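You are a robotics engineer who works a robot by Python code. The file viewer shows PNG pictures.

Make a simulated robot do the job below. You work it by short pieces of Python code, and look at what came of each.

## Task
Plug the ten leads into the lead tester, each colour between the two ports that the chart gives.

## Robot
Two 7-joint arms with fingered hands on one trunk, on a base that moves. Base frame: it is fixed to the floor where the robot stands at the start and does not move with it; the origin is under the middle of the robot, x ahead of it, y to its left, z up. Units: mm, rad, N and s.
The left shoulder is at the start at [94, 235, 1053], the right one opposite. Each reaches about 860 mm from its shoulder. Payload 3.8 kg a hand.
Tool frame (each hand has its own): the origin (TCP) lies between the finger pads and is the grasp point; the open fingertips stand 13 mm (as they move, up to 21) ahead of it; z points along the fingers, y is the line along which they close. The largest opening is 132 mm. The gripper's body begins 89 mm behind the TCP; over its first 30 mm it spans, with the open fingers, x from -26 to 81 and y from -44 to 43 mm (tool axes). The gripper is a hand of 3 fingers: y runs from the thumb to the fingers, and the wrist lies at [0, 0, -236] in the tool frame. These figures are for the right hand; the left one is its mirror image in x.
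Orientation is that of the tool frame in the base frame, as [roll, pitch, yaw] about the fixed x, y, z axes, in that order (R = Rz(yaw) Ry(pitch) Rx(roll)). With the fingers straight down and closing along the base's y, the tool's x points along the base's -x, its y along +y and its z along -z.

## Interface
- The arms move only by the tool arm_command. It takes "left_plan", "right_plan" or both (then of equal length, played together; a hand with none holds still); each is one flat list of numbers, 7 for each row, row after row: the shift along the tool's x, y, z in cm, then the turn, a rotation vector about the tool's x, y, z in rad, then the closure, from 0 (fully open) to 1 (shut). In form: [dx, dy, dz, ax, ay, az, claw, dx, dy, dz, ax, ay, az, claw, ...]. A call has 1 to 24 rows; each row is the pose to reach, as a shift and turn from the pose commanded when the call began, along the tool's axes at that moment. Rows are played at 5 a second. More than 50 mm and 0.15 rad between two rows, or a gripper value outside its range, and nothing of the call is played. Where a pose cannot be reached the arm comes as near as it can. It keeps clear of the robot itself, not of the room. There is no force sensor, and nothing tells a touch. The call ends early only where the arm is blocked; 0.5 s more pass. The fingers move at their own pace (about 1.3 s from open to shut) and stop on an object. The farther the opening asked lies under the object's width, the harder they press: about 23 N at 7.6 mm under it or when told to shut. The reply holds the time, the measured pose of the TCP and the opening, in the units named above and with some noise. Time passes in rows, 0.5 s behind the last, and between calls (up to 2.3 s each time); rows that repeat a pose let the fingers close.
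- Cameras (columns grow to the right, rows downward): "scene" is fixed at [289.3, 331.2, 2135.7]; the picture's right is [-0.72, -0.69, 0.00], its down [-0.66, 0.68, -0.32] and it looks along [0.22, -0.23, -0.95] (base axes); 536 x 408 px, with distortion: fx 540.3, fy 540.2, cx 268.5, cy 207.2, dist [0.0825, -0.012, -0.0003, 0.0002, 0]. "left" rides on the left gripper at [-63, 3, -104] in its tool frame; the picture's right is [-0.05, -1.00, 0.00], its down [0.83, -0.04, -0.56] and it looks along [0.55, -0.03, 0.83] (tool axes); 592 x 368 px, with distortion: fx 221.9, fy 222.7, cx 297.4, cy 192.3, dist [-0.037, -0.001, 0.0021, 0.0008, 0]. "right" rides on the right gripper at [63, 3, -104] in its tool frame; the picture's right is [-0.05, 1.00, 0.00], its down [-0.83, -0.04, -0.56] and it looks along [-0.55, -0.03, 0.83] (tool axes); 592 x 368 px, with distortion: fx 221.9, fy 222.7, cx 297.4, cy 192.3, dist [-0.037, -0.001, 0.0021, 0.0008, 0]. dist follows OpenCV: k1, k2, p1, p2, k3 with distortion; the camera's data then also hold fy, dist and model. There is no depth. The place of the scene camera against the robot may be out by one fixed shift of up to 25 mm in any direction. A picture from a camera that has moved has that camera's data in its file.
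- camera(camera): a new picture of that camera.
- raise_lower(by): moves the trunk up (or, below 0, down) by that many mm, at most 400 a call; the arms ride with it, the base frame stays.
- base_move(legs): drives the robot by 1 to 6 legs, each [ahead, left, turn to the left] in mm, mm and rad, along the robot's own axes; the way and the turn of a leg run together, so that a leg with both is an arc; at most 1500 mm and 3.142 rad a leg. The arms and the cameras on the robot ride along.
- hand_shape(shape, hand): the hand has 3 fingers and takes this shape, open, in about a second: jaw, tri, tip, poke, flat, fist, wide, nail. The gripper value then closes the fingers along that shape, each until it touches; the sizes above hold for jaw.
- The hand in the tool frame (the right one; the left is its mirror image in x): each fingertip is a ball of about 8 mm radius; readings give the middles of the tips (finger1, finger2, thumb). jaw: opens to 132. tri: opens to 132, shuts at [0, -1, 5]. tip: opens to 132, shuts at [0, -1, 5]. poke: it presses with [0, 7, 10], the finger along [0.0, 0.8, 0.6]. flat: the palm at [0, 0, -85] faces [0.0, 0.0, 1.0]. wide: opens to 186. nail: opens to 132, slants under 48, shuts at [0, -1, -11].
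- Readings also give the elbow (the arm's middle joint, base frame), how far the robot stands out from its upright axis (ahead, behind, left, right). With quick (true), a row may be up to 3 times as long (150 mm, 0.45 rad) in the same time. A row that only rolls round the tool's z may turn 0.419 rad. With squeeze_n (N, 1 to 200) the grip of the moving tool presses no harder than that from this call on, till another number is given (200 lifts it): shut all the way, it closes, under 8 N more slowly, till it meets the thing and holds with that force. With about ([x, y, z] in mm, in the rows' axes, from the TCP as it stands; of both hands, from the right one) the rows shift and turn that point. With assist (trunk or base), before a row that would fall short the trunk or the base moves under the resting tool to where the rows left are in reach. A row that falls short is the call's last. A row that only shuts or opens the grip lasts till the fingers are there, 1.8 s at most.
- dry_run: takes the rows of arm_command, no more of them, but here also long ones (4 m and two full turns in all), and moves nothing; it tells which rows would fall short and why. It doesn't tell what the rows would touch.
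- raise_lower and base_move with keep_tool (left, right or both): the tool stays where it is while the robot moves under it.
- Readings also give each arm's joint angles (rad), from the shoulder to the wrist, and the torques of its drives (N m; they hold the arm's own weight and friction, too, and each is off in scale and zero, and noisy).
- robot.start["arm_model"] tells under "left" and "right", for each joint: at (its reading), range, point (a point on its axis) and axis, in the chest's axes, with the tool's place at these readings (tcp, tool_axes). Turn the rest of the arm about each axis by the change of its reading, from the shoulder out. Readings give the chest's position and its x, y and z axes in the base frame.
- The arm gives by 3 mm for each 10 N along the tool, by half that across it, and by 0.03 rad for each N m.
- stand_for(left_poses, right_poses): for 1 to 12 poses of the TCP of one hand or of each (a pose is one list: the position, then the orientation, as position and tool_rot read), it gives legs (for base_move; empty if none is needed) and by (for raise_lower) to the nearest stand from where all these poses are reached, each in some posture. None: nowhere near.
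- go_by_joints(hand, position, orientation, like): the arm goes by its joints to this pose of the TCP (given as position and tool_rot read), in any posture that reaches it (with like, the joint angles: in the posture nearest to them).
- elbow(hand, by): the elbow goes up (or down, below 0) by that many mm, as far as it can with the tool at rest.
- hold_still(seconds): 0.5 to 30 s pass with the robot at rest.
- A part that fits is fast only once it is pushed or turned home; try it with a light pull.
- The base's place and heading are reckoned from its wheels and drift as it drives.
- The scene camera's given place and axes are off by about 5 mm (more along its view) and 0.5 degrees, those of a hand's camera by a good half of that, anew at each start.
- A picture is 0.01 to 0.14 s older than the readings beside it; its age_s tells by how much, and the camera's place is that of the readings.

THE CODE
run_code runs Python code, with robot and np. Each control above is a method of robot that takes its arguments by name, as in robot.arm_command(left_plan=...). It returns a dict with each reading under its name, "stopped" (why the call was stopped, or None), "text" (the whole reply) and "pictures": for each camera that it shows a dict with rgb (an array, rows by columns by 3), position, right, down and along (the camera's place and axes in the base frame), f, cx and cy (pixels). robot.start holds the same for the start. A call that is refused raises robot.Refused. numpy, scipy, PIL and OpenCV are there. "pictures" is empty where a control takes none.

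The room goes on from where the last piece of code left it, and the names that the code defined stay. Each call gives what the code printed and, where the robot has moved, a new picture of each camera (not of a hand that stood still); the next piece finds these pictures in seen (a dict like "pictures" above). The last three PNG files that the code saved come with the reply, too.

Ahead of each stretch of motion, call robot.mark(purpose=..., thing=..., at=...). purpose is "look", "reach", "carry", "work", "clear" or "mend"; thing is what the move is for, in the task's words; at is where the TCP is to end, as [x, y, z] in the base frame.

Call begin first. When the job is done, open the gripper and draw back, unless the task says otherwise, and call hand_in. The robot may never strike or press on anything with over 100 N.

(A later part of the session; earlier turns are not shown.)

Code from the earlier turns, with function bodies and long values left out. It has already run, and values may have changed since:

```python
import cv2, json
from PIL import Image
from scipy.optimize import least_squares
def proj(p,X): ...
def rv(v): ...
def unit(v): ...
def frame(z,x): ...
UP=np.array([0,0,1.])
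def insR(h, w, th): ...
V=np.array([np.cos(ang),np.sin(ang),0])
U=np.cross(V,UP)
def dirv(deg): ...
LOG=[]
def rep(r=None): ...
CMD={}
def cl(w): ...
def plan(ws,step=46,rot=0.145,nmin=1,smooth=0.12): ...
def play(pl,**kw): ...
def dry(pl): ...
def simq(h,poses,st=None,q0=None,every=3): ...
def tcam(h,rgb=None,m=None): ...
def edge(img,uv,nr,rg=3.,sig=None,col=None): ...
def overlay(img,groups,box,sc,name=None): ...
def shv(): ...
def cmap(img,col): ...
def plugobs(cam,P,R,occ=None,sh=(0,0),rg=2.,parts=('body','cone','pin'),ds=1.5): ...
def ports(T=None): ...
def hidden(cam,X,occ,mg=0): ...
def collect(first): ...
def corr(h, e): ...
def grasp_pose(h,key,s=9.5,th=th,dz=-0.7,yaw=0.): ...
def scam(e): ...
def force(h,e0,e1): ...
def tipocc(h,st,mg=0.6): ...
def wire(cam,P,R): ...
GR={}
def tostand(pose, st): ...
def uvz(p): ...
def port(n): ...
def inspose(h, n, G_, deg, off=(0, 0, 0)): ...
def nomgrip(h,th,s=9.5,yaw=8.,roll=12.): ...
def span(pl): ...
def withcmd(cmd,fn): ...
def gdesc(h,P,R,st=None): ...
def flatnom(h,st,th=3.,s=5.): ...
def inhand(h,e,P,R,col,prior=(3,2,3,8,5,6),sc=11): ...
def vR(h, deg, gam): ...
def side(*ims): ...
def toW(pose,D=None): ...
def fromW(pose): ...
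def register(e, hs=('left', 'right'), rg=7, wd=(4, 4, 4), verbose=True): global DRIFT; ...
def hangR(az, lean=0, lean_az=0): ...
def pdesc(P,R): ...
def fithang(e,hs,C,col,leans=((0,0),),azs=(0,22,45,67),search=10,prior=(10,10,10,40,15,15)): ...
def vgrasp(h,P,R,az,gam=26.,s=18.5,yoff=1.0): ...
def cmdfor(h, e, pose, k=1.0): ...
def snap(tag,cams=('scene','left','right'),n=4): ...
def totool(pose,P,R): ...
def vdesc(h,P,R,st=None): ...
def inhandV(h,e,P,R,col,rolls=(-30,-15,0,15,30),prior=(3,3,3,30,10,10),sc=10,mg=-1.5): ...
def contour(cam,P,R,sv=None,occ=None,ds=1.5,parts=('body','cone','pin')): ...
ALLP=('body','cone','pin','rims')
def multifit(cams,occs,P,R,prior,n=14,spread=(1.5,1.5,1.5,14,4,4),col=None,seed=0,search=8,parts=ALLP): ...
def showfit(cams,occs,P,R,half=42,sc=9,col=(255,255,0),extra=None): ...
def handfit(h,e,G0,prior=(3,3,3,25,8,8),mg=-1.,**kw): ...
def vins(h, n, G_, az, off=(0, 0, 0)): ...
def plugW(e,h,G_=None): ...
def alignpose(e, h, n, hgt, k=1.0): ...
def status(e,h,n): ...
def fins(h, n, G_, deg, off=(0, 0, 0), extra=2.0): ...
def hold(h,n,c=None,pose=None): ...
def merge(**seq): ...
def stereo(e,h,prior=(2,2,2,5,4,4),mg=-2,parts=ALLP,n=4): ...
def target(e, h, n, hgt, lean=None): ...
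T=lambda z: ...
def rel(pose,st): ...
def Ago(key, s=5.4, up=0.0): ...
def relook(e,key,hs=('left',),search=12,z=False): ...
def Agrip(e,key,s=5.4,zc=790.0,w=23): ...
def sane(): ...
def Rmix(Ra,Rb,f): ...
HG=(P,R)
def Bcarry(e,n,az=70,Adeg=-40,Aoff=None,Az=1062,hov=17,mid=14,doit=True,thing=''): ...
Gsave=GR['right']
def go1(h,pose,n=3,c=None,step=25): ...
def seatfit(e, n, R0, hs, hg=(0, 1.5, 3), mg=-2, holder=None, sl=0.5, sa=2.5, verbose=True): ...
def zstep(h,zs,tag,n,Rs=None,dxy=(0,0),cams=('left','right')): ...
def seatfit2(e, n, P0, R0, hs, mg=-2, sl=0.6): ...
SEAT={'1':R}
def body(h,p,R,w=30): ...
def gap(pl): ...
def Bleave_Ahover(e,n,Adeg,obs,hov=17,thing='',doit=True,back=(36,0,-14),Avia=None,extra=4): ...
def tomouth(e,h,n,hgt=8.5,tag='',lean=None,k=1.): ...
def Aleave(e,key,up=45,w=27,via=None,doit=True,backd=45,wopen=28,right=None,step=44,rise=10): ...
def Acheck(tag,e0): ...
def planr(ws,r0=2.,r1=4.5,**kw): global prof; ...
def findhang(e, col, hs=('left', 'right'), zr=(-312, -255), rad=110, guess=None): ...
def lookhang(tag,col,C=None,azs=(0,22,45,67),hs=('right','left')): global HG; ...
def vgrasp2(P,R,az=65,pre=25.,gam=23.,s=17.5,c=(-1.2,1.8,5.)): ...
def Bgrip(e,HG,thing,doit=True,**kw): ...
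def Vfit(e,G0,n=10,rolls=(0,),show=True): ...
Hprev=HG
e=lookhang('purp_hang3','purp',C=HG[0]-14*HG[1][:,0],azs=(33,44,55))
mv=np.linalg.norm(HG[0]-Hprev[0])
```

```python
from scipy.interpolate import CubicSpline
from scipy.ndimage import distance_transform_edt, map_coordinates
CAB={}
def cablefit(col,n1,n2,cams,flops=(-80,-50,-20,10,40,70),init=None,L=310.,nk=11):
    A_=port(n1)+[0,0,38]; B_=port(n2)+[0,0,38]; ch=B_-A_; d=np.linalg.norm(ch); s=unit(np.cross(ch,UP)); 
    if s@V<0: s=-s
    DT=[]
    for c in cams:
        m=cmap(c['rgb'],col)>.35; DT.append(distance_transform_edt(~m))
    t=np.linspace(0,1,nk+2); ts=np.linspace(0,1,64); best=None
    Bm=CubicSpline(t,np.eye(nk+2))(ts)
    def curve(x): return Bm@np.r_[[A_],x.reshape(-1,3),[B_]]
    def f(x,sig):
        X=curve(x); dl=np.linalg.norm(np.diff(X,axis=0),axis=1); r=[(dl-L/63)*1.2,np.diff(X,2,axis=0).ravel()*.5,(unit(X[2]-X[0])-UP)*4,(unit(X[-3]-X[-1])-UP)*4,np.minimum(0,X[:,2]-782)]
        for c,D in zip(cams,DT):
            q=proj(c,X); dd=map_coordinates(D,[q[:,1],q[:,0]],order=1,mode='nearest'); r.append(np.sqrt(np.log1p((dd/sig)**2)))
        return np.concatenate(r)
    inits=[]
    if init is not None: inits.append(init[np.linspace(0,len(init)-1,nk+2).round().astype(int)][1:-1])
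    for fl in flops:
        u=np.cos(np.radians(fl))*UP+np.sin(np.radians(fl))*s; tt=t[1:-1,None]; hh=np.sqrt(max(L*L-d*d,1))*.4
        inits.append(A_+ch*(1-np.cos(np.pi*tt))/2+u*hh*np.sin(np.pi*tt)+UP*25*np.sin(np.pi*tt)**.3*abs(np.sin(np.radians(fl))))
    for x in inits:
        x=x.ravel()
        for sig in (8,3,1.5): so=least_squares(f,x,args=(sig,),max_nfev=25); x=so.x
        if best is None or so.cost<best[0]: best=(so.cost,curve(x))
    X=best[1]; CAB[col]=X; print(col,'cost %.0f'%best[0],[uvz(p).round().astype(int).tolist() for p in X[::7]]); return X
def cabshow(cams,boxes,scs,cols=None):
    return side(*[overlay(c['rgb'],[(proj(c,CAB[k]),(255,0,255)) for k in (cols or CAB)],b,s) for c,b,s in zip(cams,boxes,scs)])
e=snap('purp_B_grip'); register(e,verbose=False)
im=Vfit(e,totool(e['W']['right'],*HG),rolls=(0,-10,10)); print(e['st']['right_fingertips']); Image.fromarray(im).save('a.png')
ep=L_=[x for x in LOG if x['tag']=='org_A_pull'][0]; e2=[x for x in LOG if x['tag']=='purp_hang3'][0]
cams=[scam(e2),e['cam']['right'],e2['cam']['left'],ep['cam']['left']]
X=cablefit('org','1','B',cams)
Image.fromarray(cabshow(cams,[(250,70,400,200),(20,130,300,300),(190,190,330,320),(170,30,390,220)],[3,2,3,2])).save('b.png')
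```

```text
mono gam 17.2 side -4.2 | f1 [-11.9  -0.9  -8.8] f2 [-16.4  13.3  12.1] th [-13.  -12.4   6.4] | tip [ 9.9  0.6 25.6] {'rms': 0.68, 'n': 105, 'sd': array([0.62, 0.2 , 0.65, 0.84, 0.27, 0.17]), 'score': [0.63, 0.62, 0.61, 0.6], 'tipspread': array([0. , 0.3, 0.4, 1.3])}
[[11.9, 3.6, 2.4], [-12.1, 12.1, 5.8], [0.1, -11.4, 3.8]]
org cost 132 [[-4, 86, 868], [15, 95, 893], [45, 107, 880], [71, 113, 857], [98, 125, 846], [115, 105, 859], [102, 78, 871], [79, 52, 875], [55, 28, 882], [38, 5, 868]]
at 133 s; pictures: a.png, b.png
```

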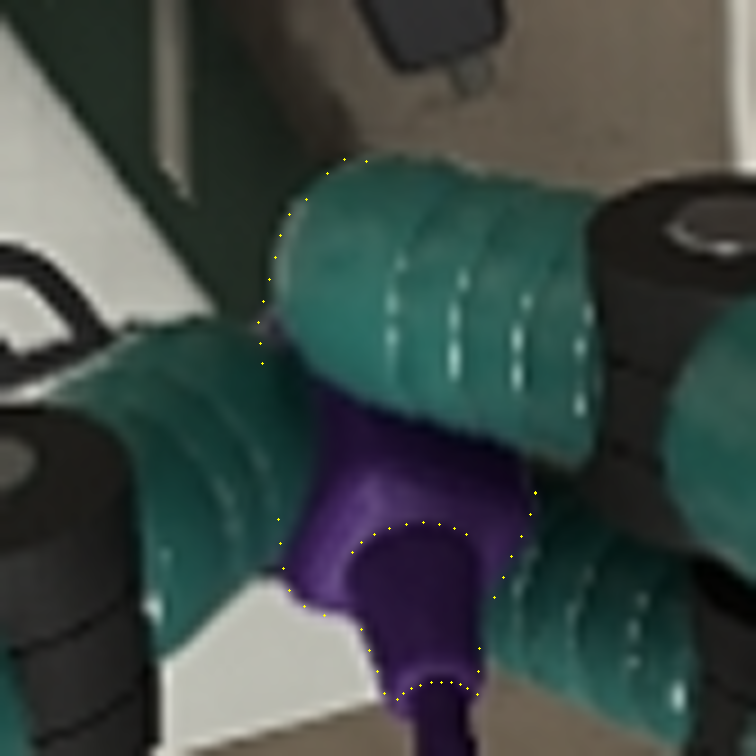

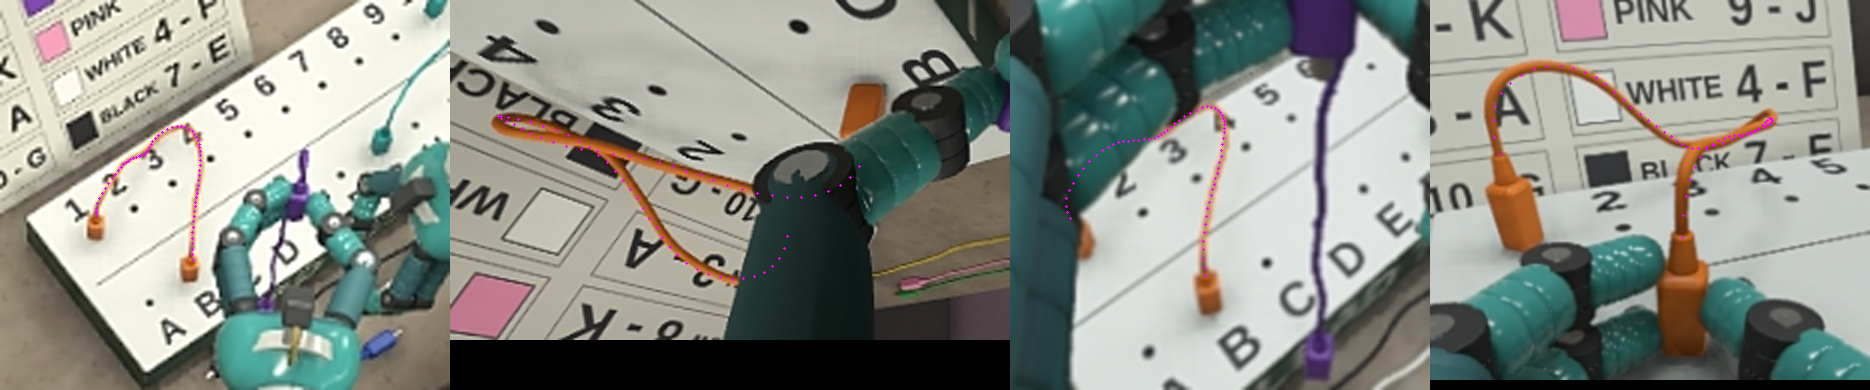

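```python
def sdbox(q):
    # distance of points (plug axes, origin at the front face) from the plug's rounded body
    d=np.abs(np.atleast_2d(q)+[13.9,0,0])-np.array([10.9,3.9,3.9]); return np.linalg.norm(np.maximum(d,0),axis=1)+np.minimum(d.max(1),0)-3
def gfit(e,h,hs,n=None,parts=ALLP,mg=-2,contact=(7.2,5.9,6.0),sc=1.,starts=3,pri=(4,8),seed=1,verbose=True,sl=.6):
    # held plug from one or two cameras, with the fingertips' contact (and, if n, the pin in port n) as priors
    P0,R0=plugW(e,h); cams=[e['cam'][k] for k in hs]; sv=shv(); pw,Rw=e['W'][h]; T=np.array(e['st'][h+'_fingertips'])@Rw.T+pw
    oc=lambda k,m:[(e['W'][k][0]+e['W'][k][1]@c,r+m) for c,r in tipocc(k,e['st'])]
    occs=[sum([oc(k,mg if k==c else 0) for k in e['W']],[]) for c in hs]; rs=np.random.RandomState(seed); out=[]
    def ap(x):
        R=R0@rv(np.radians(x[3:])); return P0-13*R0[:,0]+x[:3]+13*R[:,0],R
    for i in range(starts):
        x=rs.randn(6)*[.7,.7,.7,3,2,2]*(i>0)
        for rg in (3,2,1.5,1.5):
            P,R=ap(x); ob=[plugobs(c,P,R,o,(0,0),rg,parts,1.) for c,o in zip(cams,occs)]
            def f(x):
                Pn,Rn=ap(x); rr=np.concatenate([((proj(c,(o[0]@sv)@Rn.T+Pn)-o[1])*o[2]).sum(1)*o[3]/.5 for c,o in zip(cams,ob) if o is not None])
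                r=[np.sign(rr)*np.sqrt(np.log1p(rr**2))*.5,x[:3]/pri[0],x[3:]/pri[1]]
                if contact is not None: r.append((sdbox((T-Pn)@Rn)-contact)/sc)
                if n: a=Rn[:,0]; t=np.clip((Pn[2]-port(n)[2]+2)/-a[2],0,8); r.append((Pn+t*a-port(n))[:2]/sl)
                return np.concatenate(r)
            x=least_squares(f,x).x
        P,R=ap(x); s_=0; nn=0
        for cam,occ in zip(cams,occs):
            B_,q,nr,w=contour(cam,P,R,occ=occ,parts=parts,ds=1.)
            if len(q): o,s=edge(cam['rgb'],q,nr,1.5,col=1); s_+=(np.exp(-o**2/.5)*np.clip(s/12,0,1)*w).sum(); nn+=w.sum()
        out.append((s_/max(nn,1),P,R))
    out.sort(key=lambda o:-o[0]); s,P,R=out[0]; GR[h]=totool(e['W'][h],P,R)
    if verbose: print('gfit',hs,(vdesc if h=='right' else gdesc)(h,*GR[h],e['st']),'sd',sdbox((T-P)@R).round(1),'score',[round(float(o[0]),2) for o in out],'spread',np.round([np.linalg.norm(o[1]+9.8*o[2][:,0]-P-9.8*R[:,0]) for o in out],1))
    return side(*[showfit([c],[o],P,R,half=40 if k==h else 30,sc=9 if k==h else 12) for c,o,k in zip(cams,occs,hs)])
im=gfit(e,'right',('right',)); im=gfit(e,'right',('right','left')); Image.fromarray(im).save('a.png')
def Bcarry(e,n,az=72,Adeg=-40,Az=1062,hov=17,top=905,doit=True,thing='',via=None,off=(0,-6),Aoff=None):
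    Bh=cmdfor('right',e,vins('right',n,GR['right'],az,(0,0,hov)))
    pa=port(n)+(-60*dirv(Adeg-10) if Aoff is None else Aoff); pa[2]=Az; Ah=fromW((pa,insR('left',dirv(Adeg),np.radians(8))))
    p0,R0_=CMD['right']; zt=top+30; a0,Ra=CMD['left']
    w1=p0*.8+Bh[0]*.2 if via is None else via.copy(); w1[2]=zt-8; w2=Bh[0]+off[0]*U+off[1]*V; w2[2]=zt+4
    am=a0*.15+Ah[0]*.85; am[2]=max(Az,zt+195)
    pl=plan({'left':[(am,Rmix(Ra,Ah[1],.85)),Ah],'right':[(w1,Rmix(R0_,Bh[1],.3)),(w2,Bh[1]),Bh]},step=32,smooth=.1)
    print('span',span(pl),'gap',gap(pl).min()); simq('left',pl['left'],every=6); simq('right',pl['right'],every=6)
    print([uvz(x[0]+x[1]@(GR['right'][0]+9.8*GR['right'][1][:,0])).round().astype(int).tolist() for x in pl['right']])
    if dry(pl) and doit:
        robot.mark(purpose='carry',thing=thing,at=[float(x) for x in Bh[0]])
        play(pl); rep()
    return pl
pl=Bcarry(e,'2',thing='purple lead to port 2',doit=False)
```

```text
gfit ('right',) gam 18.7 side -5.2 | f1 [-15.4  -2.  -12.9] f2 [-20.6  12.    7.9] th [-16.5 -13.6   2.2] | tip [ 7.6 -0.2 30.2] sd [6.  6.1 6.7] score [0.62, 0.62, 0.62] spread [0. 0. 0.]
gfit ('right', 'left') gam 18.7 side -5.1 | f1 [-15.4  -2.  -12.9] f2 [-20.5  12.1   8. ] th [-16.5 -13.5   2.3] | tip [ 7.6 -0.1 30.2] sd [6.  6.1 6.6] score [0.57, 0.57, 0.56] spread [0.  0.  0.1]
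span [272. 251. 226. 215. 209. 203. 193. 191. 198. 202. 203.] gap 47.0
   left 0 [ 0.95  0.41 -0.29  2.34  0.75 -1.18  1.84] 0.000 [-286. -351.  941.]
   left 6 [ 1.02  0.41 -0.31  1.92  0.88 -0.93  1.57] 0.000 [-283. -335.  956.]
   left 10 [ 0.94  0.4  -0.36  1.82  0.91 -0.79  1.43] 0.000 [-280. -354.  935.]
   right 0 [ 1.43  1.08 -1.23  2.02  1.34 -1.08 -1.22] 0.000 [ 440. -132. 1136.]
   right 6 [ 1.61  0.87 -1.18  1.31  1.7  -1.28 -1.82] 0.000 [ 362. -106. 1156.]
   right 10 [ 1.53  0.78 -1.21  1.16  1.66 -1.2  -1.93] 0.000 [ 344. -107. 1121.]
[[55, -62, 851], [54, -51, 870], [52, -34, 891], [49, -10, 899], [45, 18, 902], [42, 46, 904], [39, 72, 905], [38, 84, 888], [38, 86, 859], [38, 88, 842], [38, 88, 836]]
dry 11 rows: every row is in reach
at 133 s; pictures: scene, a.png
```

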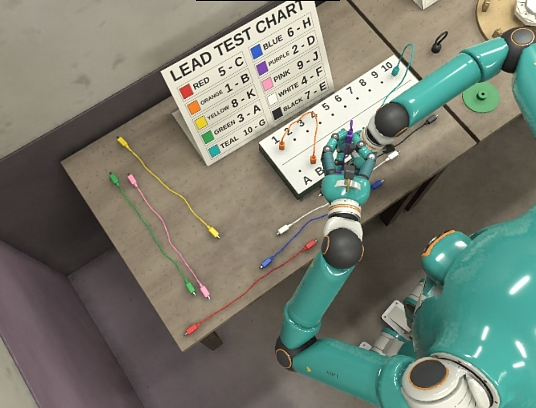

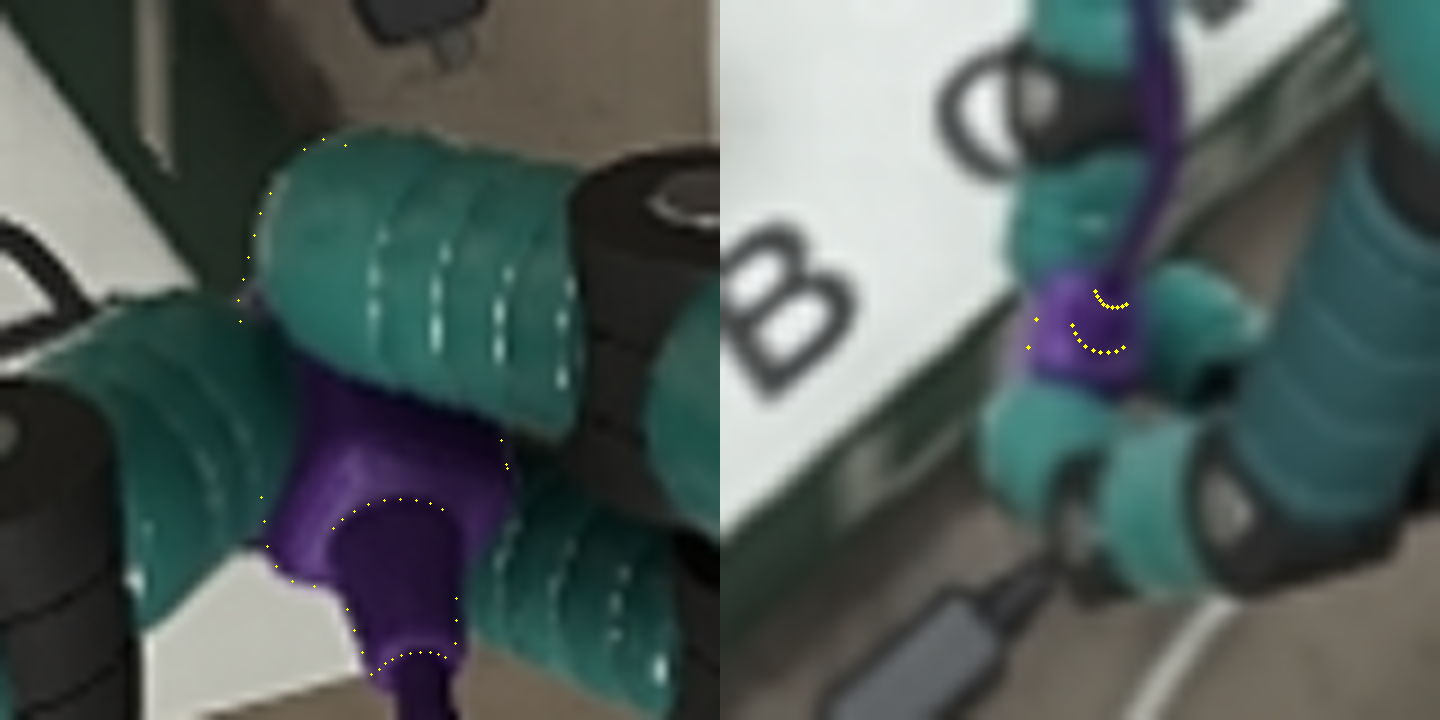

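```python
robot.mark(purpose='carry',thing='purple lead to port 2',at=[float(x) for x in pl['right'][-1][0]])
play(pl); rep()
NP=('body','cone','rims')
e=snap('purp_B_hover'); register(e); e0=e; print(e['st']['right_fingertips'])
im=gfit(e,'right',('right',),parts=NP,mg=-.5,starts=5); status(e,'right','2')
im=gfit(e,'right',('right','left'),parts=NP,mg=-.5,starts=5); status(e,'right','2'); Image.fromarray(im).save('a.png')
```

```text
left rows 11 err [-0.1 -0.1 -0.7] [ 4.  4. -8.]
right rows 11 err [ 0.1  1.  -1.3] [ 5. -1. -1.]
left uvz [  -9.4   47.5 1061.3] w 11.4 q [ 0.94  0.39 -0.34  1.82  0.92 -0.8   1.42] elb [-277. -351.  930.]
right uvz [ 39.9  89.9 866.1] w 4.6 q [ 1.52  0.79 -1.19  1.17  1.65 -1.21 -1.92] elb [ 344. -108. 1118.]
base uv [  89. -538.] hd 15.1 chest [70.0, -100.8, 1155.4] out [668.0, 280.0, 376.0, 427.0]
drift [-0.97 -2.74 -2.22]
  left ['9', 'C', 'J', 'K'] corr [ 0.1 -0.6  0.2 -1.   0.1 -0.1] res [0.1 0.1 0.  0.1]
  right ['C'] corr [-0.1  0.6  0.4  0.1  0.3 -0.5] res [0.]
[[11.9, 3.6, 2.4], [-12.1, 12.1, 5.8], [0.1, -11.4, 3.8]]
gfit ('right',) gam 14.9 side -4.9 | f1 [-16.1  -2.4 -13.7] f2 [-19.7  12.3   7.1] th [-16.5 -13.5   1.9] | tip [ 5.2 -0.2 30.7] sd [6.8 6.  6.6] score [0.69, 0.65, 0.64, 0.64, 0.64] spread [0.  0.8 0.9 0.8 0.9]
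port 2 face u,v,z [-0.8  2.9 16.3] tip [-1.5  3.   6.5] lean 4.0
gfit ('right', 'left') gam 14.2 side -4.6 | f1 [-16.   -2.9 -13.5] f2 [-19.3  12.6   6.8] th [-16.4 -13.5   2.5] | tip [ 4.9  0.  30.6] sd [6.6 6.1 6.6] score [0.71, 0.71, 0.7, 0.7, 0.7] spread [0.  0.  0.  0.1 0.2]
port 2 face u,v,z [-0.9  2.8 16.5] tip [-1.7  2.9  6.8] lean 4.7
at 136 s; pictures: scene, right, left, a.png
```

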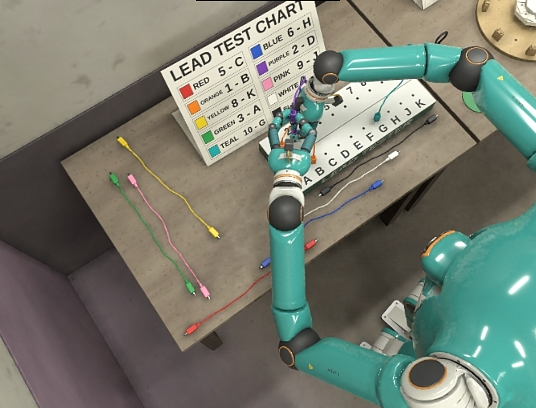

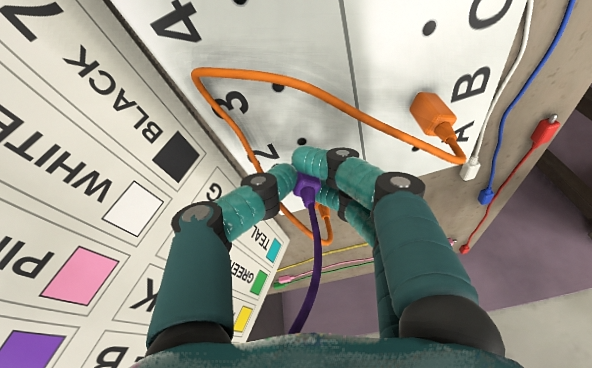

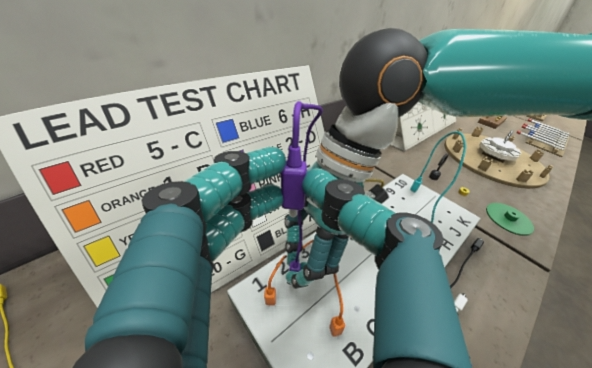

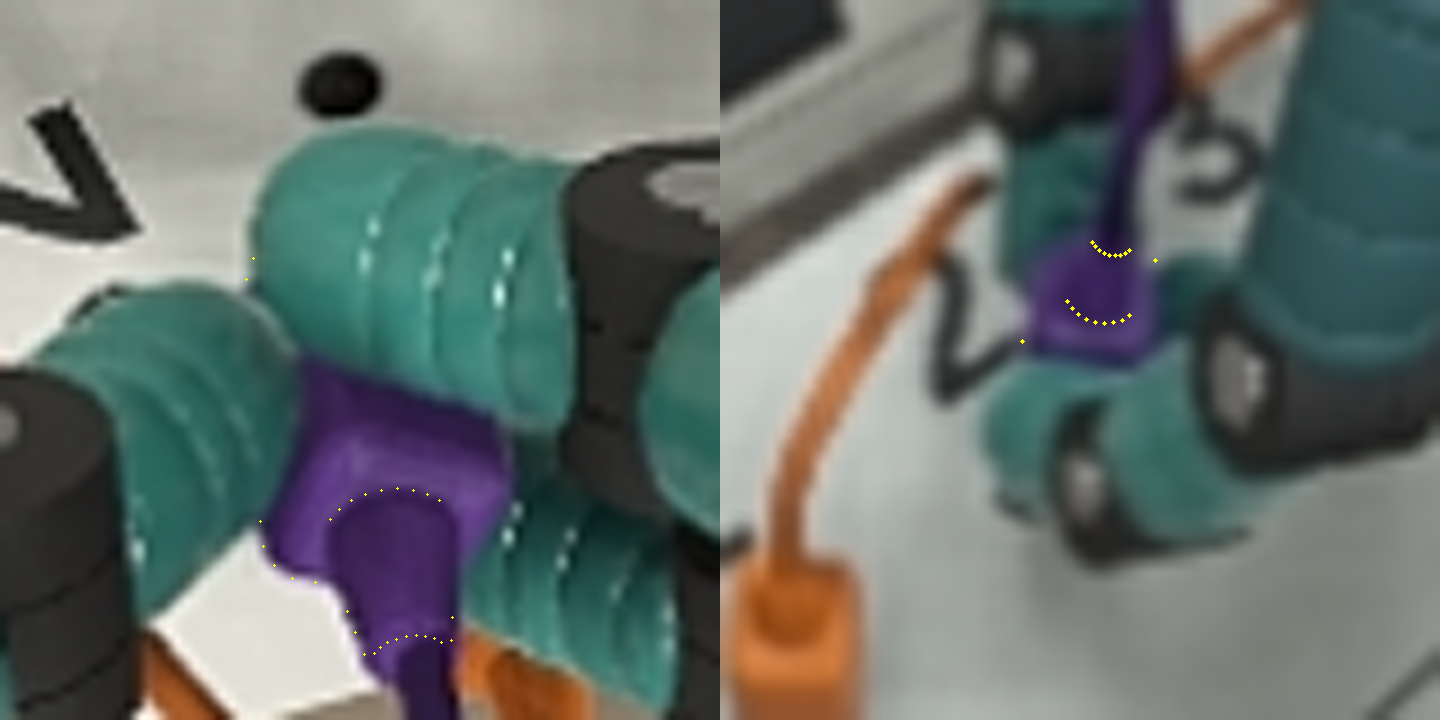

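```python
def finddots(cam,occ=None,rg=6,skip=()):
    img=cam['rgb']; g=img.astype(float).mean(2); X=ports(); uv=proj(cam,X); hid=hidden(cam,X,[(c,r-3.5) for c,r in occ] if occ else occ,0); out={}
    for i in range(20):
        if hid[i] or i in skip or (X[i]-cam['position'])@cam['along']<20: continue
        J=(proj(cam,X[i]+np.array([[1,0,0],[0,1,0]]))-uv[i]).T; Ji=np.linalg.inv(J); rp=np.linalg.svd(J)[1][0]
        m=int(np.ceil(rp*5.5+rg+3)); u0,v0=np.round(uv[i]).astype(int)
        if u0<m or v0<m or u0>=g.shape[1]-m or v0>=g.shape[0]-m: continue
        yy,xx=np.mgrid[v0-m:v0+m+1,u0-m:u0+m+1]; Pp=g[v0-m:v0+m+1,u0-m:u0+m+1]; Cc=img[v0-m:v0+m+1,u0-m:u0+m+1].astype(float); ch=Cc.max(2)-Cc.min(2)
        sm=cv2.GaussianBlur(Pp+ch,(0,0),max(.8,rp*1.2)); bgm=cv2.GaussianBlur(Pp+ch,(0,0),max(2.5,rp*4))
        sc=np.where((xx-uv[i,0])**2+(yy-uv[i,1])**2<=rg*rg,bgm-sm,-1e9); k=np.unravel_index(sc.argmax(),sc.shape); c=np.array([xx[k],yy[k]],float)
        for it in range(4):
            dxy=np.stack([xx-c[0],yy-c[1]],-1); rm=np.linalg.norm(dxy@Ji.T,axis=2); dist=np.linalg.norm(dxy,axis=2)*(1-np.minimum(1,3.2/np.maximum(rm,1e-6)))
            rg_=(dist>1.4)&(dist<2.6); ring=Pp[rg_]
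            if len(ring)<5: break
            bg=np.median(ring); w=np.clip((bg-Pp-.06*bg)/(bg-Pp[dist<=0.5].min()+1e-6),0,.6)*(dist<=1.4)*(ch<35)
            if w.sum()<=0: break
            c=np.array([(w*xx).sum(),(w*yy).sum()])/w.sum()
        else:
            if bg>95 and np.mean((ring>bg*.75)&(ch[rg_]<35))>.85 and bg-Pp[dist<=.5].min()>30 and ch[dist<=.8].max()<35: out[i]=c
    return out
register(e)
Gp=GR['right']; L={x['tag']:x for x in LOG}
for t in ('org_B_press','org_B_pull','org_B_press4','org_B_pull3'):
    x=L[t]; P,R,_=seatfit(x,'1',SEAT['1'] if t in('org_B_press4','org_B_pull3') else plugW(x,'right',Gsave)[1],('right','left'),verbose=False); GR['right']=totool(x['W']['right'],P,R); print(t,'tied',vdesc('right',*GR['right'],x['st'])); status(x,'right','1')
    gfit(x,'right',('right','left'),parts=NP,mg=-.5,starts=3); status(x,'right','1')
GR['right']=Gp
im=gfit(e,'right',('right','left'),parts=NP,mg=-.5,starts=5); status(e,'right','2')
Image.fromarray(overlay(e['right']['rgb'],[(wire(e['cam']['right'],*plugW(e,'right')),(255,255,0)),(proj(e['cam']['right'],port('2')),(255,0,0))],(275,130,340,215),14)).save('a.png')
```

```text
drift [-0.99 -2.9  -2.66]
  left ['8', '9', 'C', 'J', 'K'] corr [ 0.1 -0.7  0.1 -0.8  0.3  0.2] res [0.  0.1 0.1 0.  0.1]
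  right ['C'] corr [-0.1  0.7  0.4  0.2  0.4 -0.6] res [0.]
org_B_press tied gam 17.6 side -2.6 | f1 [-16.3  -2.3 -14.2] f2 [-21.8  13.    5.7] th [-20.3 -12.8   2. ] | tip [ 6.6  2.  32.6]
port 1 face u,v,z [0.2 0.2 0.5] tip [ 0.5 -0.2 -9.3] lean 3.3
gfit ('right', 'left') gam 18.6 side -2.3 | f1 [-16.1  -2.2 -14.1] f2 [-22.   13.    5.8] th [-20.4 -12.8   2. ] | tip [ 7.2  2.1 32.5] sd [7.2 6.3 5.9] score [0.75, 0.75, 0.75] spread [0. 0. 0.]
port 1 face u,v,z [ 0.5 -0.   0.4] tip [ 1.  -0.6 -9.4] lean 4.3
org_B_pull tied gam 16.1 side -3.3 | f1 [-17.7  -2.1 -13.4] f2 [-22.9  13.1   5.7] th [-21.7 -13.4   3.9] | tip [ 6.4  1.6 33.9]
port 1 face u,v,z [0.1 0.3 0.6] tip [ 0.3  0.  -9.2] lean 2.0
gfit ('right', 'left') gam 16.3 side -3.1 | f1 [-17.8  -2.  -13.6] f2 [-23.1  13.1   5.6] th [-22.  -13.4   3.7] | tip [ 6.3  1.6 34.1] sd [6.7 6.3 6.5] score [0.76, 0.75, 0.75] spread [0.  0.1 0.1]
port 1 face u,v,z [-0.1  0.3  0.3] tip [ 0.1  0.  -9.5] lean 2.2
org_B_press4 tied gam 19.4 side -0.4 | f1 [-12.4  -5.1 -14.1] f2 [-18.2  12.1   3.3] th [-16.8 -12.8   0.3] | tip [ 5.   2.8 29.3]
port 1 face u,v,z [ 0.2 -0.2  0.7] tip [ 0.  -0.1 -9.1] lean 1.2
gfit ('right', 'left') gam 19.5 side 0.5 | f1 [-12.2  -5.3 -13.8] f2 [-17.9  12.    3.4] th [-16.9 -13.    0.6] | tip [ 5.1  3.5 29.1] sd [7.  5.1 6.1] score [0.72, 0.72, 0.72] spread [0. 0. 0.]
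port 1 face u,v,z [ 0.2 -0.7  0.9] tip [ 0.  -0.8 -8.9] lean 1.4
org_B_pull3 tied gam 19.0 side -0.2 | f1 [-12.9  -5.4 -14.1] f2 [-19.6  11.9   3. ] th [-17.9 -13.3  -0.2] | tip [ 4.7  3.2 30.4]
port 1 face u,v,z [ 0.1 -0.2  0.3] tip [-0.1 -0.2 -9.5] lean 1.2
gfit ('right', 'left') gam 18.9 side 0.1 | f1 [-12.8  -5.5 -13.9] f2 [-19.3  11.9   3.2] th [-17.8 -13.2   0.1] | tip [ 4.8  3.4 30.2] sd [7.1 5.  6.3] score [0.75, 0.75, 0.75] spread [0. 0. 0.]
port 1 face u,v,z [ 0.2 -0.3  0.5] tip [-0.  -0.4 -9.3] lean 1.4
gfit ('right', 'left') gam 14.0 side -4.6 | f1 [-16.1  -3.3 -13.5] f2 [-19.2  12.7   6.3] th [-16.3 -13.5   2.8] | tip [ 4.7  0.  30.6] sd [6.6 6.1 6.6] score [0.7, 0.69, 0.69, 0.69, 0.69] spread [0.  0.1 0.1 0.1 0.1]
port 2 face u,v,z [-1.   2.9 16.6] tip [-1.8  3.   6.9] lean 4.9
at 136 s; pictures: a.png
```

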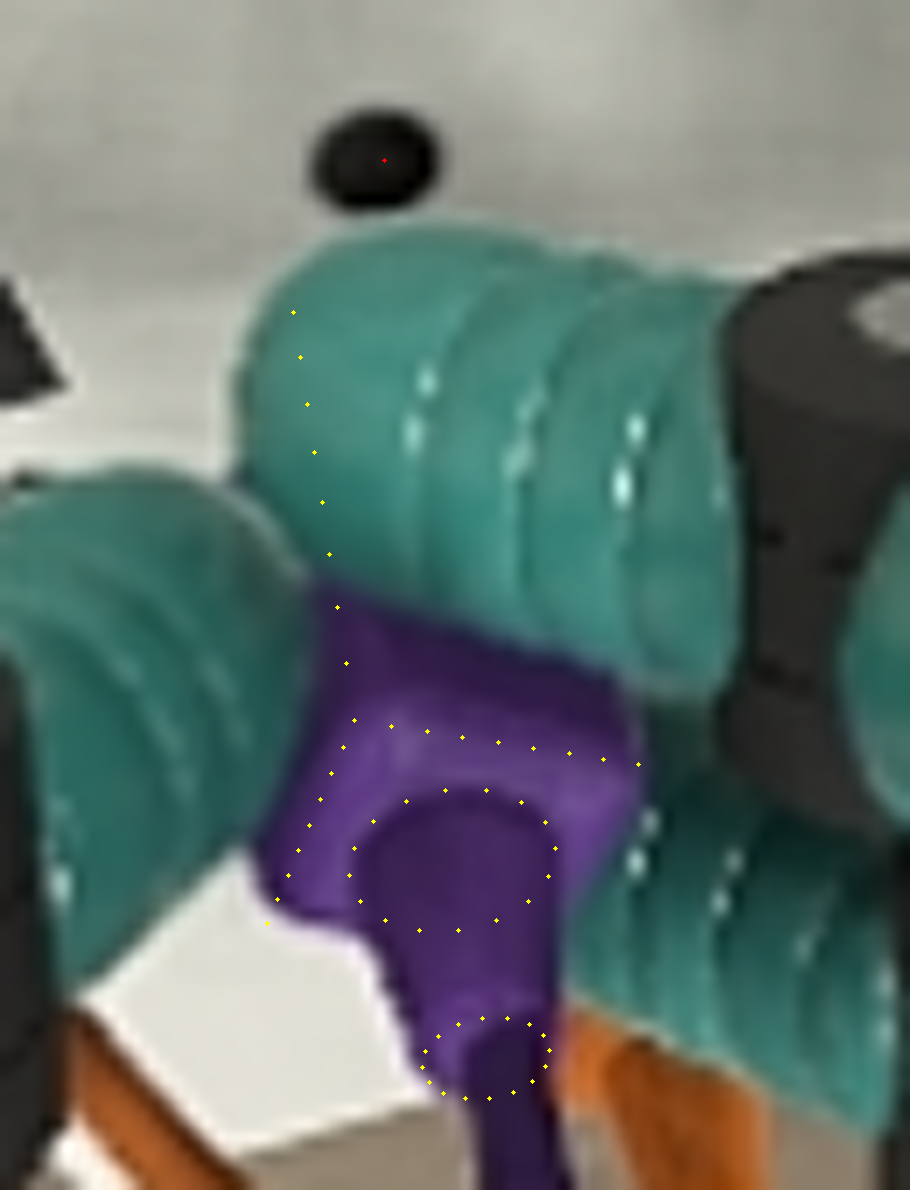

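```python
def Bmouth(e,n,tag,hgt=8.3):
    t=alignpose(e,'right',n,hgt); p0,R0_=CMD['right']; t1=alignpose(e,'right',n,max(hgt+4.5,12.5))
    play({'right':[(t1[0],t1[1],1.),(t[0],t[1],1.)]})
    e=snap(tag,('left','right')); register(e); print('force',force('right',e0,e).round(1),e['st']['right_fingertips']); status(e,'right',n)
    im=gfit(e,'right',('right','left'),parts=NP,mg=-.5,starts=3); status(e,'right',n); Image.fromarray(im).save('a.png'); return e
e=Bmouth(e,'2','purp_B_mouth')
```

```text
right rows 2 err [-2.   1.3  2.3] [ 3.  0. -3.]
drift [-0.88 -2.71 -3.36]
  left ['8', '9', 'J', 'K'] corr [-0.3 -0.3  0.1 -1.1  0.9 -0.4] res [0.1 0.  0.1 0.1]
  right ['C'] corr [ 0.3  0.3  0.   0.1 -0.1 -0.1] res [0.]
force [1.4 0.  2.3] [[11.7, 2.0, 3.6], [-12.1, 12.1, 5.8], [0.1, -11.4, 3.8]]
port 2 face u,v,z [-0.7 -1.6 10.6] tip [-0.6 -1.6  0.8] lean 0.1
gfit ('right', 'left') gam 14.2 side -4.0 | f1 [-15.2  -4.7 -13.1] f2 [-19.6  12.3   6. ] th [-16.9 -13.8   2. ] | tip [ 4.3  0.4 31.2] sd [6.2 5.6 6.9] score [0.71, 0.68, 0.67] spread [0.  0.4 0.4]
port 2 face u,v,z [-1.3 -1.7 10.1] tip [-1.3 -1.9  0.3] lean 0.7
at 137 s; pictures: scene, right, a.png
```

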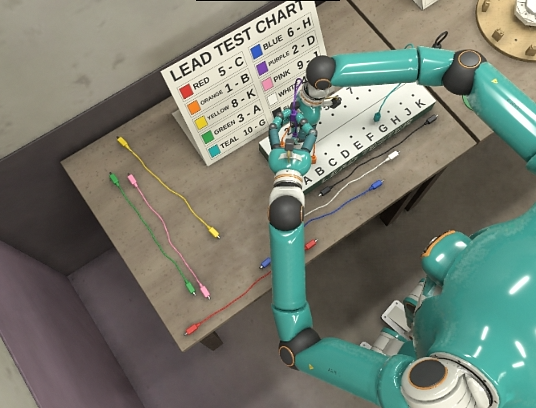

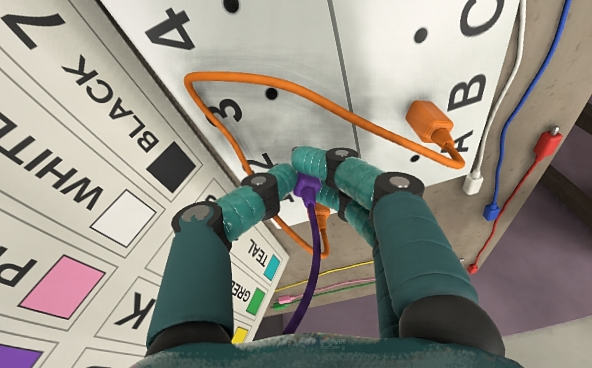

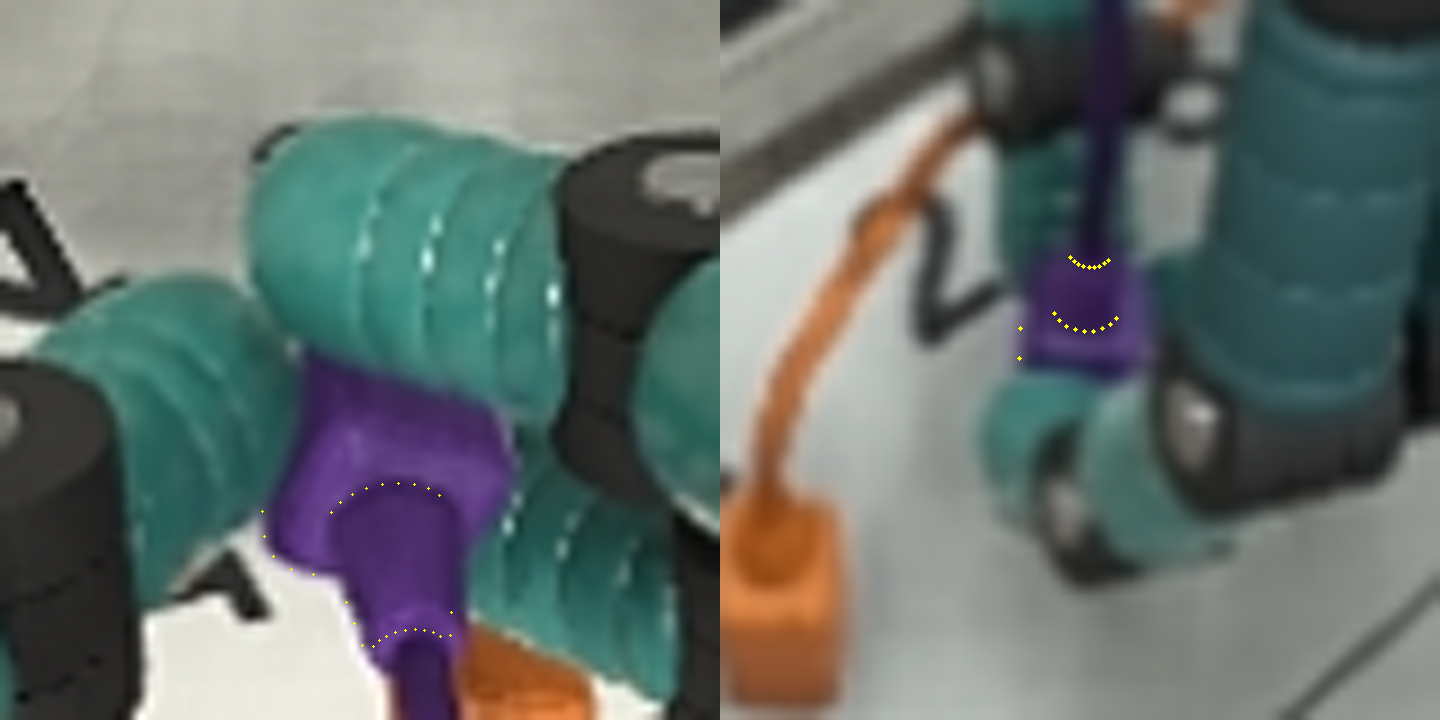

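```python
p0,Rc=CMD['right']; d=1.5*U+2.3*V
play({'right':[(p0+d+[0,0,1.0],Rc,1.),(p0+d+[0,0,-2.0],Rc,1.)]})
e=snap('purp_B_mouth2',('left','right')); register(e); print('force',force('right',e0,e).round(1),e['st']['right_fingertips']); status(e,'right','2')
im=gfit(e,'right',('right','left'),parts=NP,mg=-.5,starts=3); status(e,'right','2'); Image.fromarray(im).save('a.png')
```

```text
right rows 2 err [-2.2  2.8  3.3] [ 7.  4. -1.]
drift [-1.29 -3.01 -2.89]
  left ['8', '9', 'C', 'J', 'K'] corr [ 0.1 -0.9 -0.3  0.9 -0.1 -1.2] res [0.1 0.1 0.3 0.1 0.1]
  right ['3', 'A', 'C'] corr [-0.1  0.9 -0.5 -0.1 -0.9  1.2] res [0.1 0.  0.1]
force [-2.2  0.1  5.4] [[11.7, 2.0, 3.6], [-12.1, 12.1, 5.8], [0.1, -10.2, 2.6]]
port 2 face u,v,z [-0.5 -0.4  8.9] tip [-0.5 -0.5 -0.9] lean 0.8
gfit ('right', 'left') gam 12.0 side -1.2 | f1 [-14.5  -5.2 -12.7] f2 [-17.5  11.7   6.8] th [-17.6 -13.4   1.7] | tip [ 3.4  2.5 30.2] sd [5.9 5.3 6.5] score [0.74, 0.74, 0.74] spread [0.  0.  0.2]
port 2 face u,v,z [-1.2 -1.7 10.3] tip [-1.7 -2.2  0.5] lean 4.2
at 137 s; pictures: scene, a.png
```

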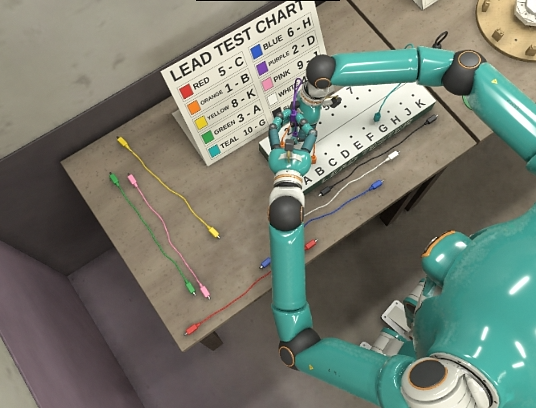

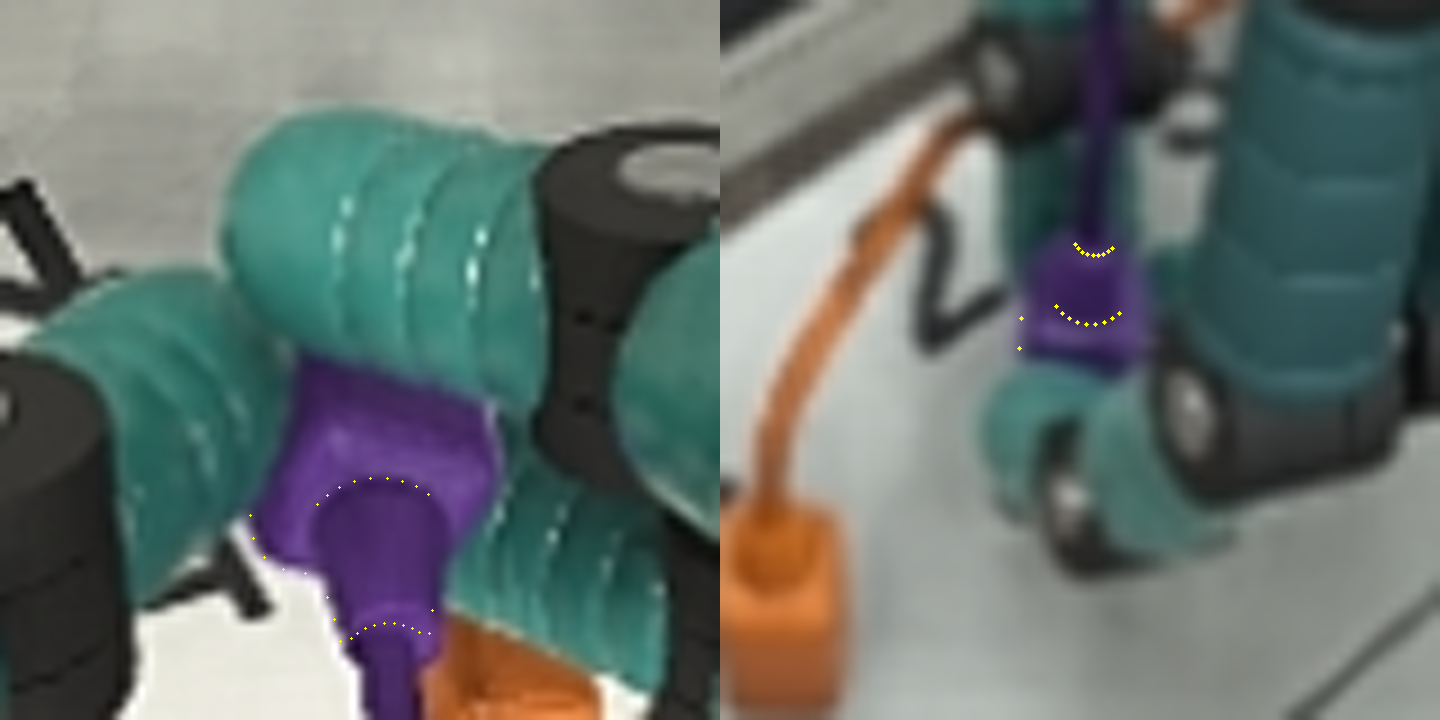

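```python
p0,Rc=CMD['right']
play({'right':[(p0+[0,0,6.0],Rc,1.)]})
e=snap('purp_B_mouth3',('left','right')); register(e); print('force',force('right',e0,e).round(1),e['st']['right_fingertips']); status(e,'right','2')
im=gfit(e,'right',('right','left'),parts=NP,mg=-.5,starts=4); status(e,'right','2'); Image.fromarray(im).save('a.png')
```

```text
right rows 1 err [ 0.2  1.3 -0.4] [ 2.  4. -1.]
drift [-1.82 -2.83 -2.15]
  left ['8', '9', 'J', 'K'] corr [ 0.2  0.  -0.1  0.3 -0.3  0.8] res [0.1 0.  0.1 0.1]
  right ['A', 'C'] corr [-0.3 -0.  -0.4 -0.7 -0.1 -0.3] res [0.1 0. ]
force [-0.4 -0.5 -0.1] [[12.7, 0.8, 2.3], [-12.1, 12.9, 5.9], [0.1, -10.2, 2.6]]
port 2 face u,v,z [ 0.2 -1.2 12.7] tip [-0.2 -1.7  2.9] lean 4.0
gfit ('right', 'left') gam 16.2 side -6.0 | f1 [-15.2  -6.4 -13.6] f2 [-19.9  12.3   6.5] th [-17.3 -13.4   1.5] | tip [ 5.4  0.1 30.5] sd [7.  5.8 6.5] score [0.72, 0.72, 0.72, 0.72] spread [0.  0.  0.1 0.1]
port 2 face u,v,z [ 1.9 -0.1 11.7] tip [ 2.3 -0.   1.9] lean 2.7
at 138 s; pictures: scene, a.png
```

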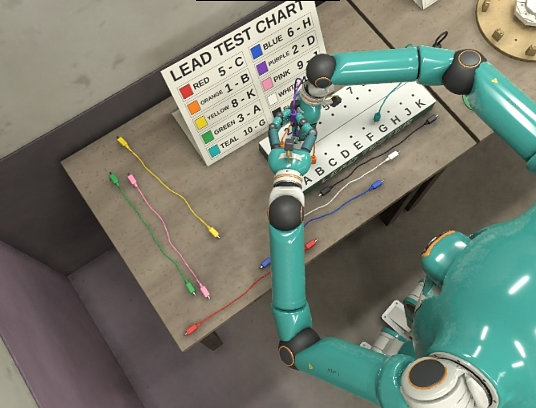

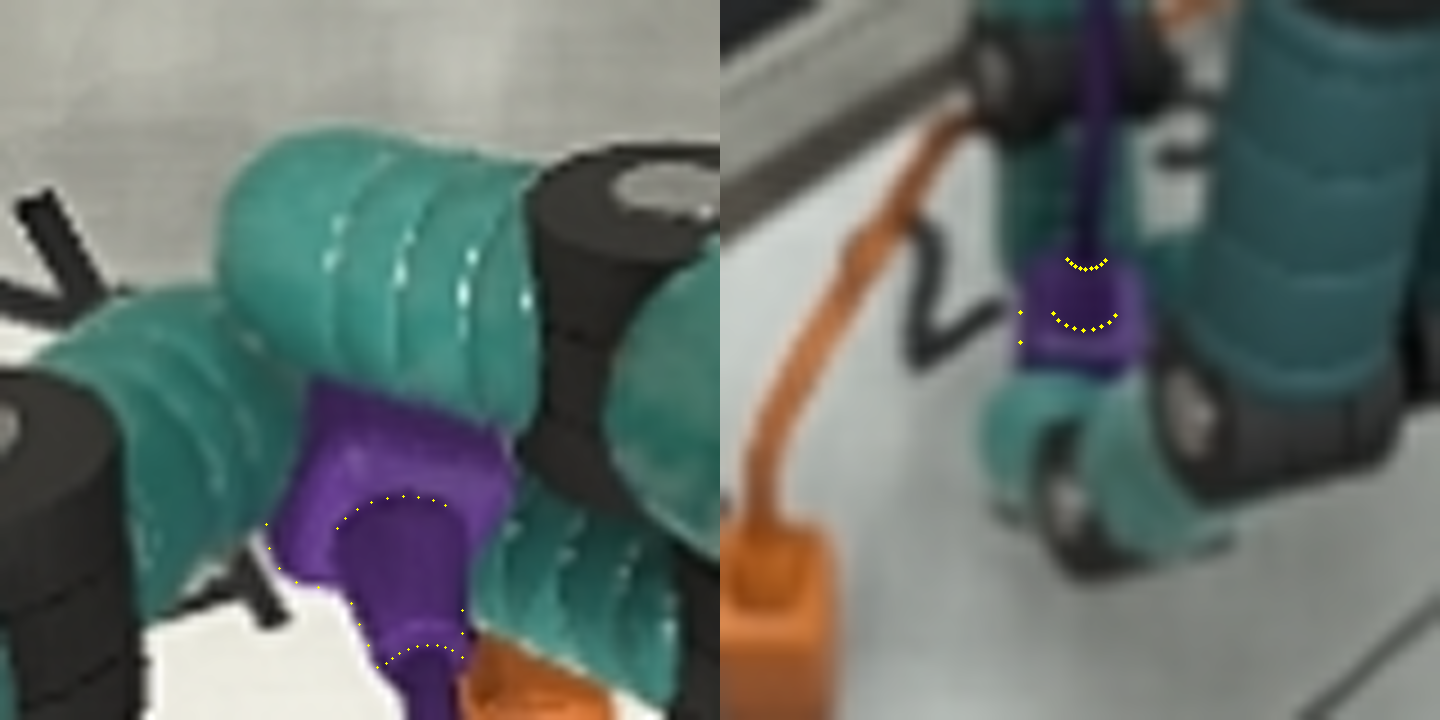

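```python
print(U,V)
p0,Rc=CMD['right']; d=-2.0*U+np.array([1.3,0,0])
play({'right':[(p0+d,Rc,1.),(p0+d+[0,0,-2.0],Rc,1.)]},squeeze_n=17)
e=snap('purp_B_mouth4',('left','right')); register(e); print('force',force('right',e0,e).round(1),e['st']['right_fingertips']); status(e,'right','2')
im=gfit(e,'right',('right','left'),parts=NP,mg=-.5,starts=4); status(e,'right','2'); Image.fromarray(im).save('a.png')
```

```text
[-0.19 -0.98  0.  ] [ 0.98 -0.19  0.  ]
right rows 2 err [-1.2  0.7 -0.5] [ 2.  2. -2.]
drift [-0.53 -2.25 -2.17]
  left ['8', '9', 'J', 'K'] corr [-0.2 -0.2  0.  -0.6  0.7  0.1] res [0.1 0.1 0.1 0.1]
  right ['A', 'C'] corr [ 0.3  0.3  0.2  0.2  0.  -0.1] res [0. 0.]
force [-0.2 -0.1  2.3] [[12.7, 0.8, 2.3], [-12.1, 12.9, 5.9], [0.1, -10.2, 2.6]]
port 2 face u,v,z [-0.5  2.1 10.1] tip [-0.   2.2  0.3] lean 2.7
gfit ('right', 'left') gam 14.9 side -5.2 | f1 [-15.2  -6.  -13.7] f2 [-19.1  12.3   6.9] th [-17.1 -13.3   1.2] | tip [ 4.8  0.4 30.3] sd [7.  5.9 6.4] score [0.58, 0.57, 0.57, 0.57] spread [0.  0.3 0.1 0.1]
port 2 face u,v,z [-0.8  2.  10.5] tip [-0.6  2.   0.7] lean 1.1
at 140 s; pictures: scene, a.png
```

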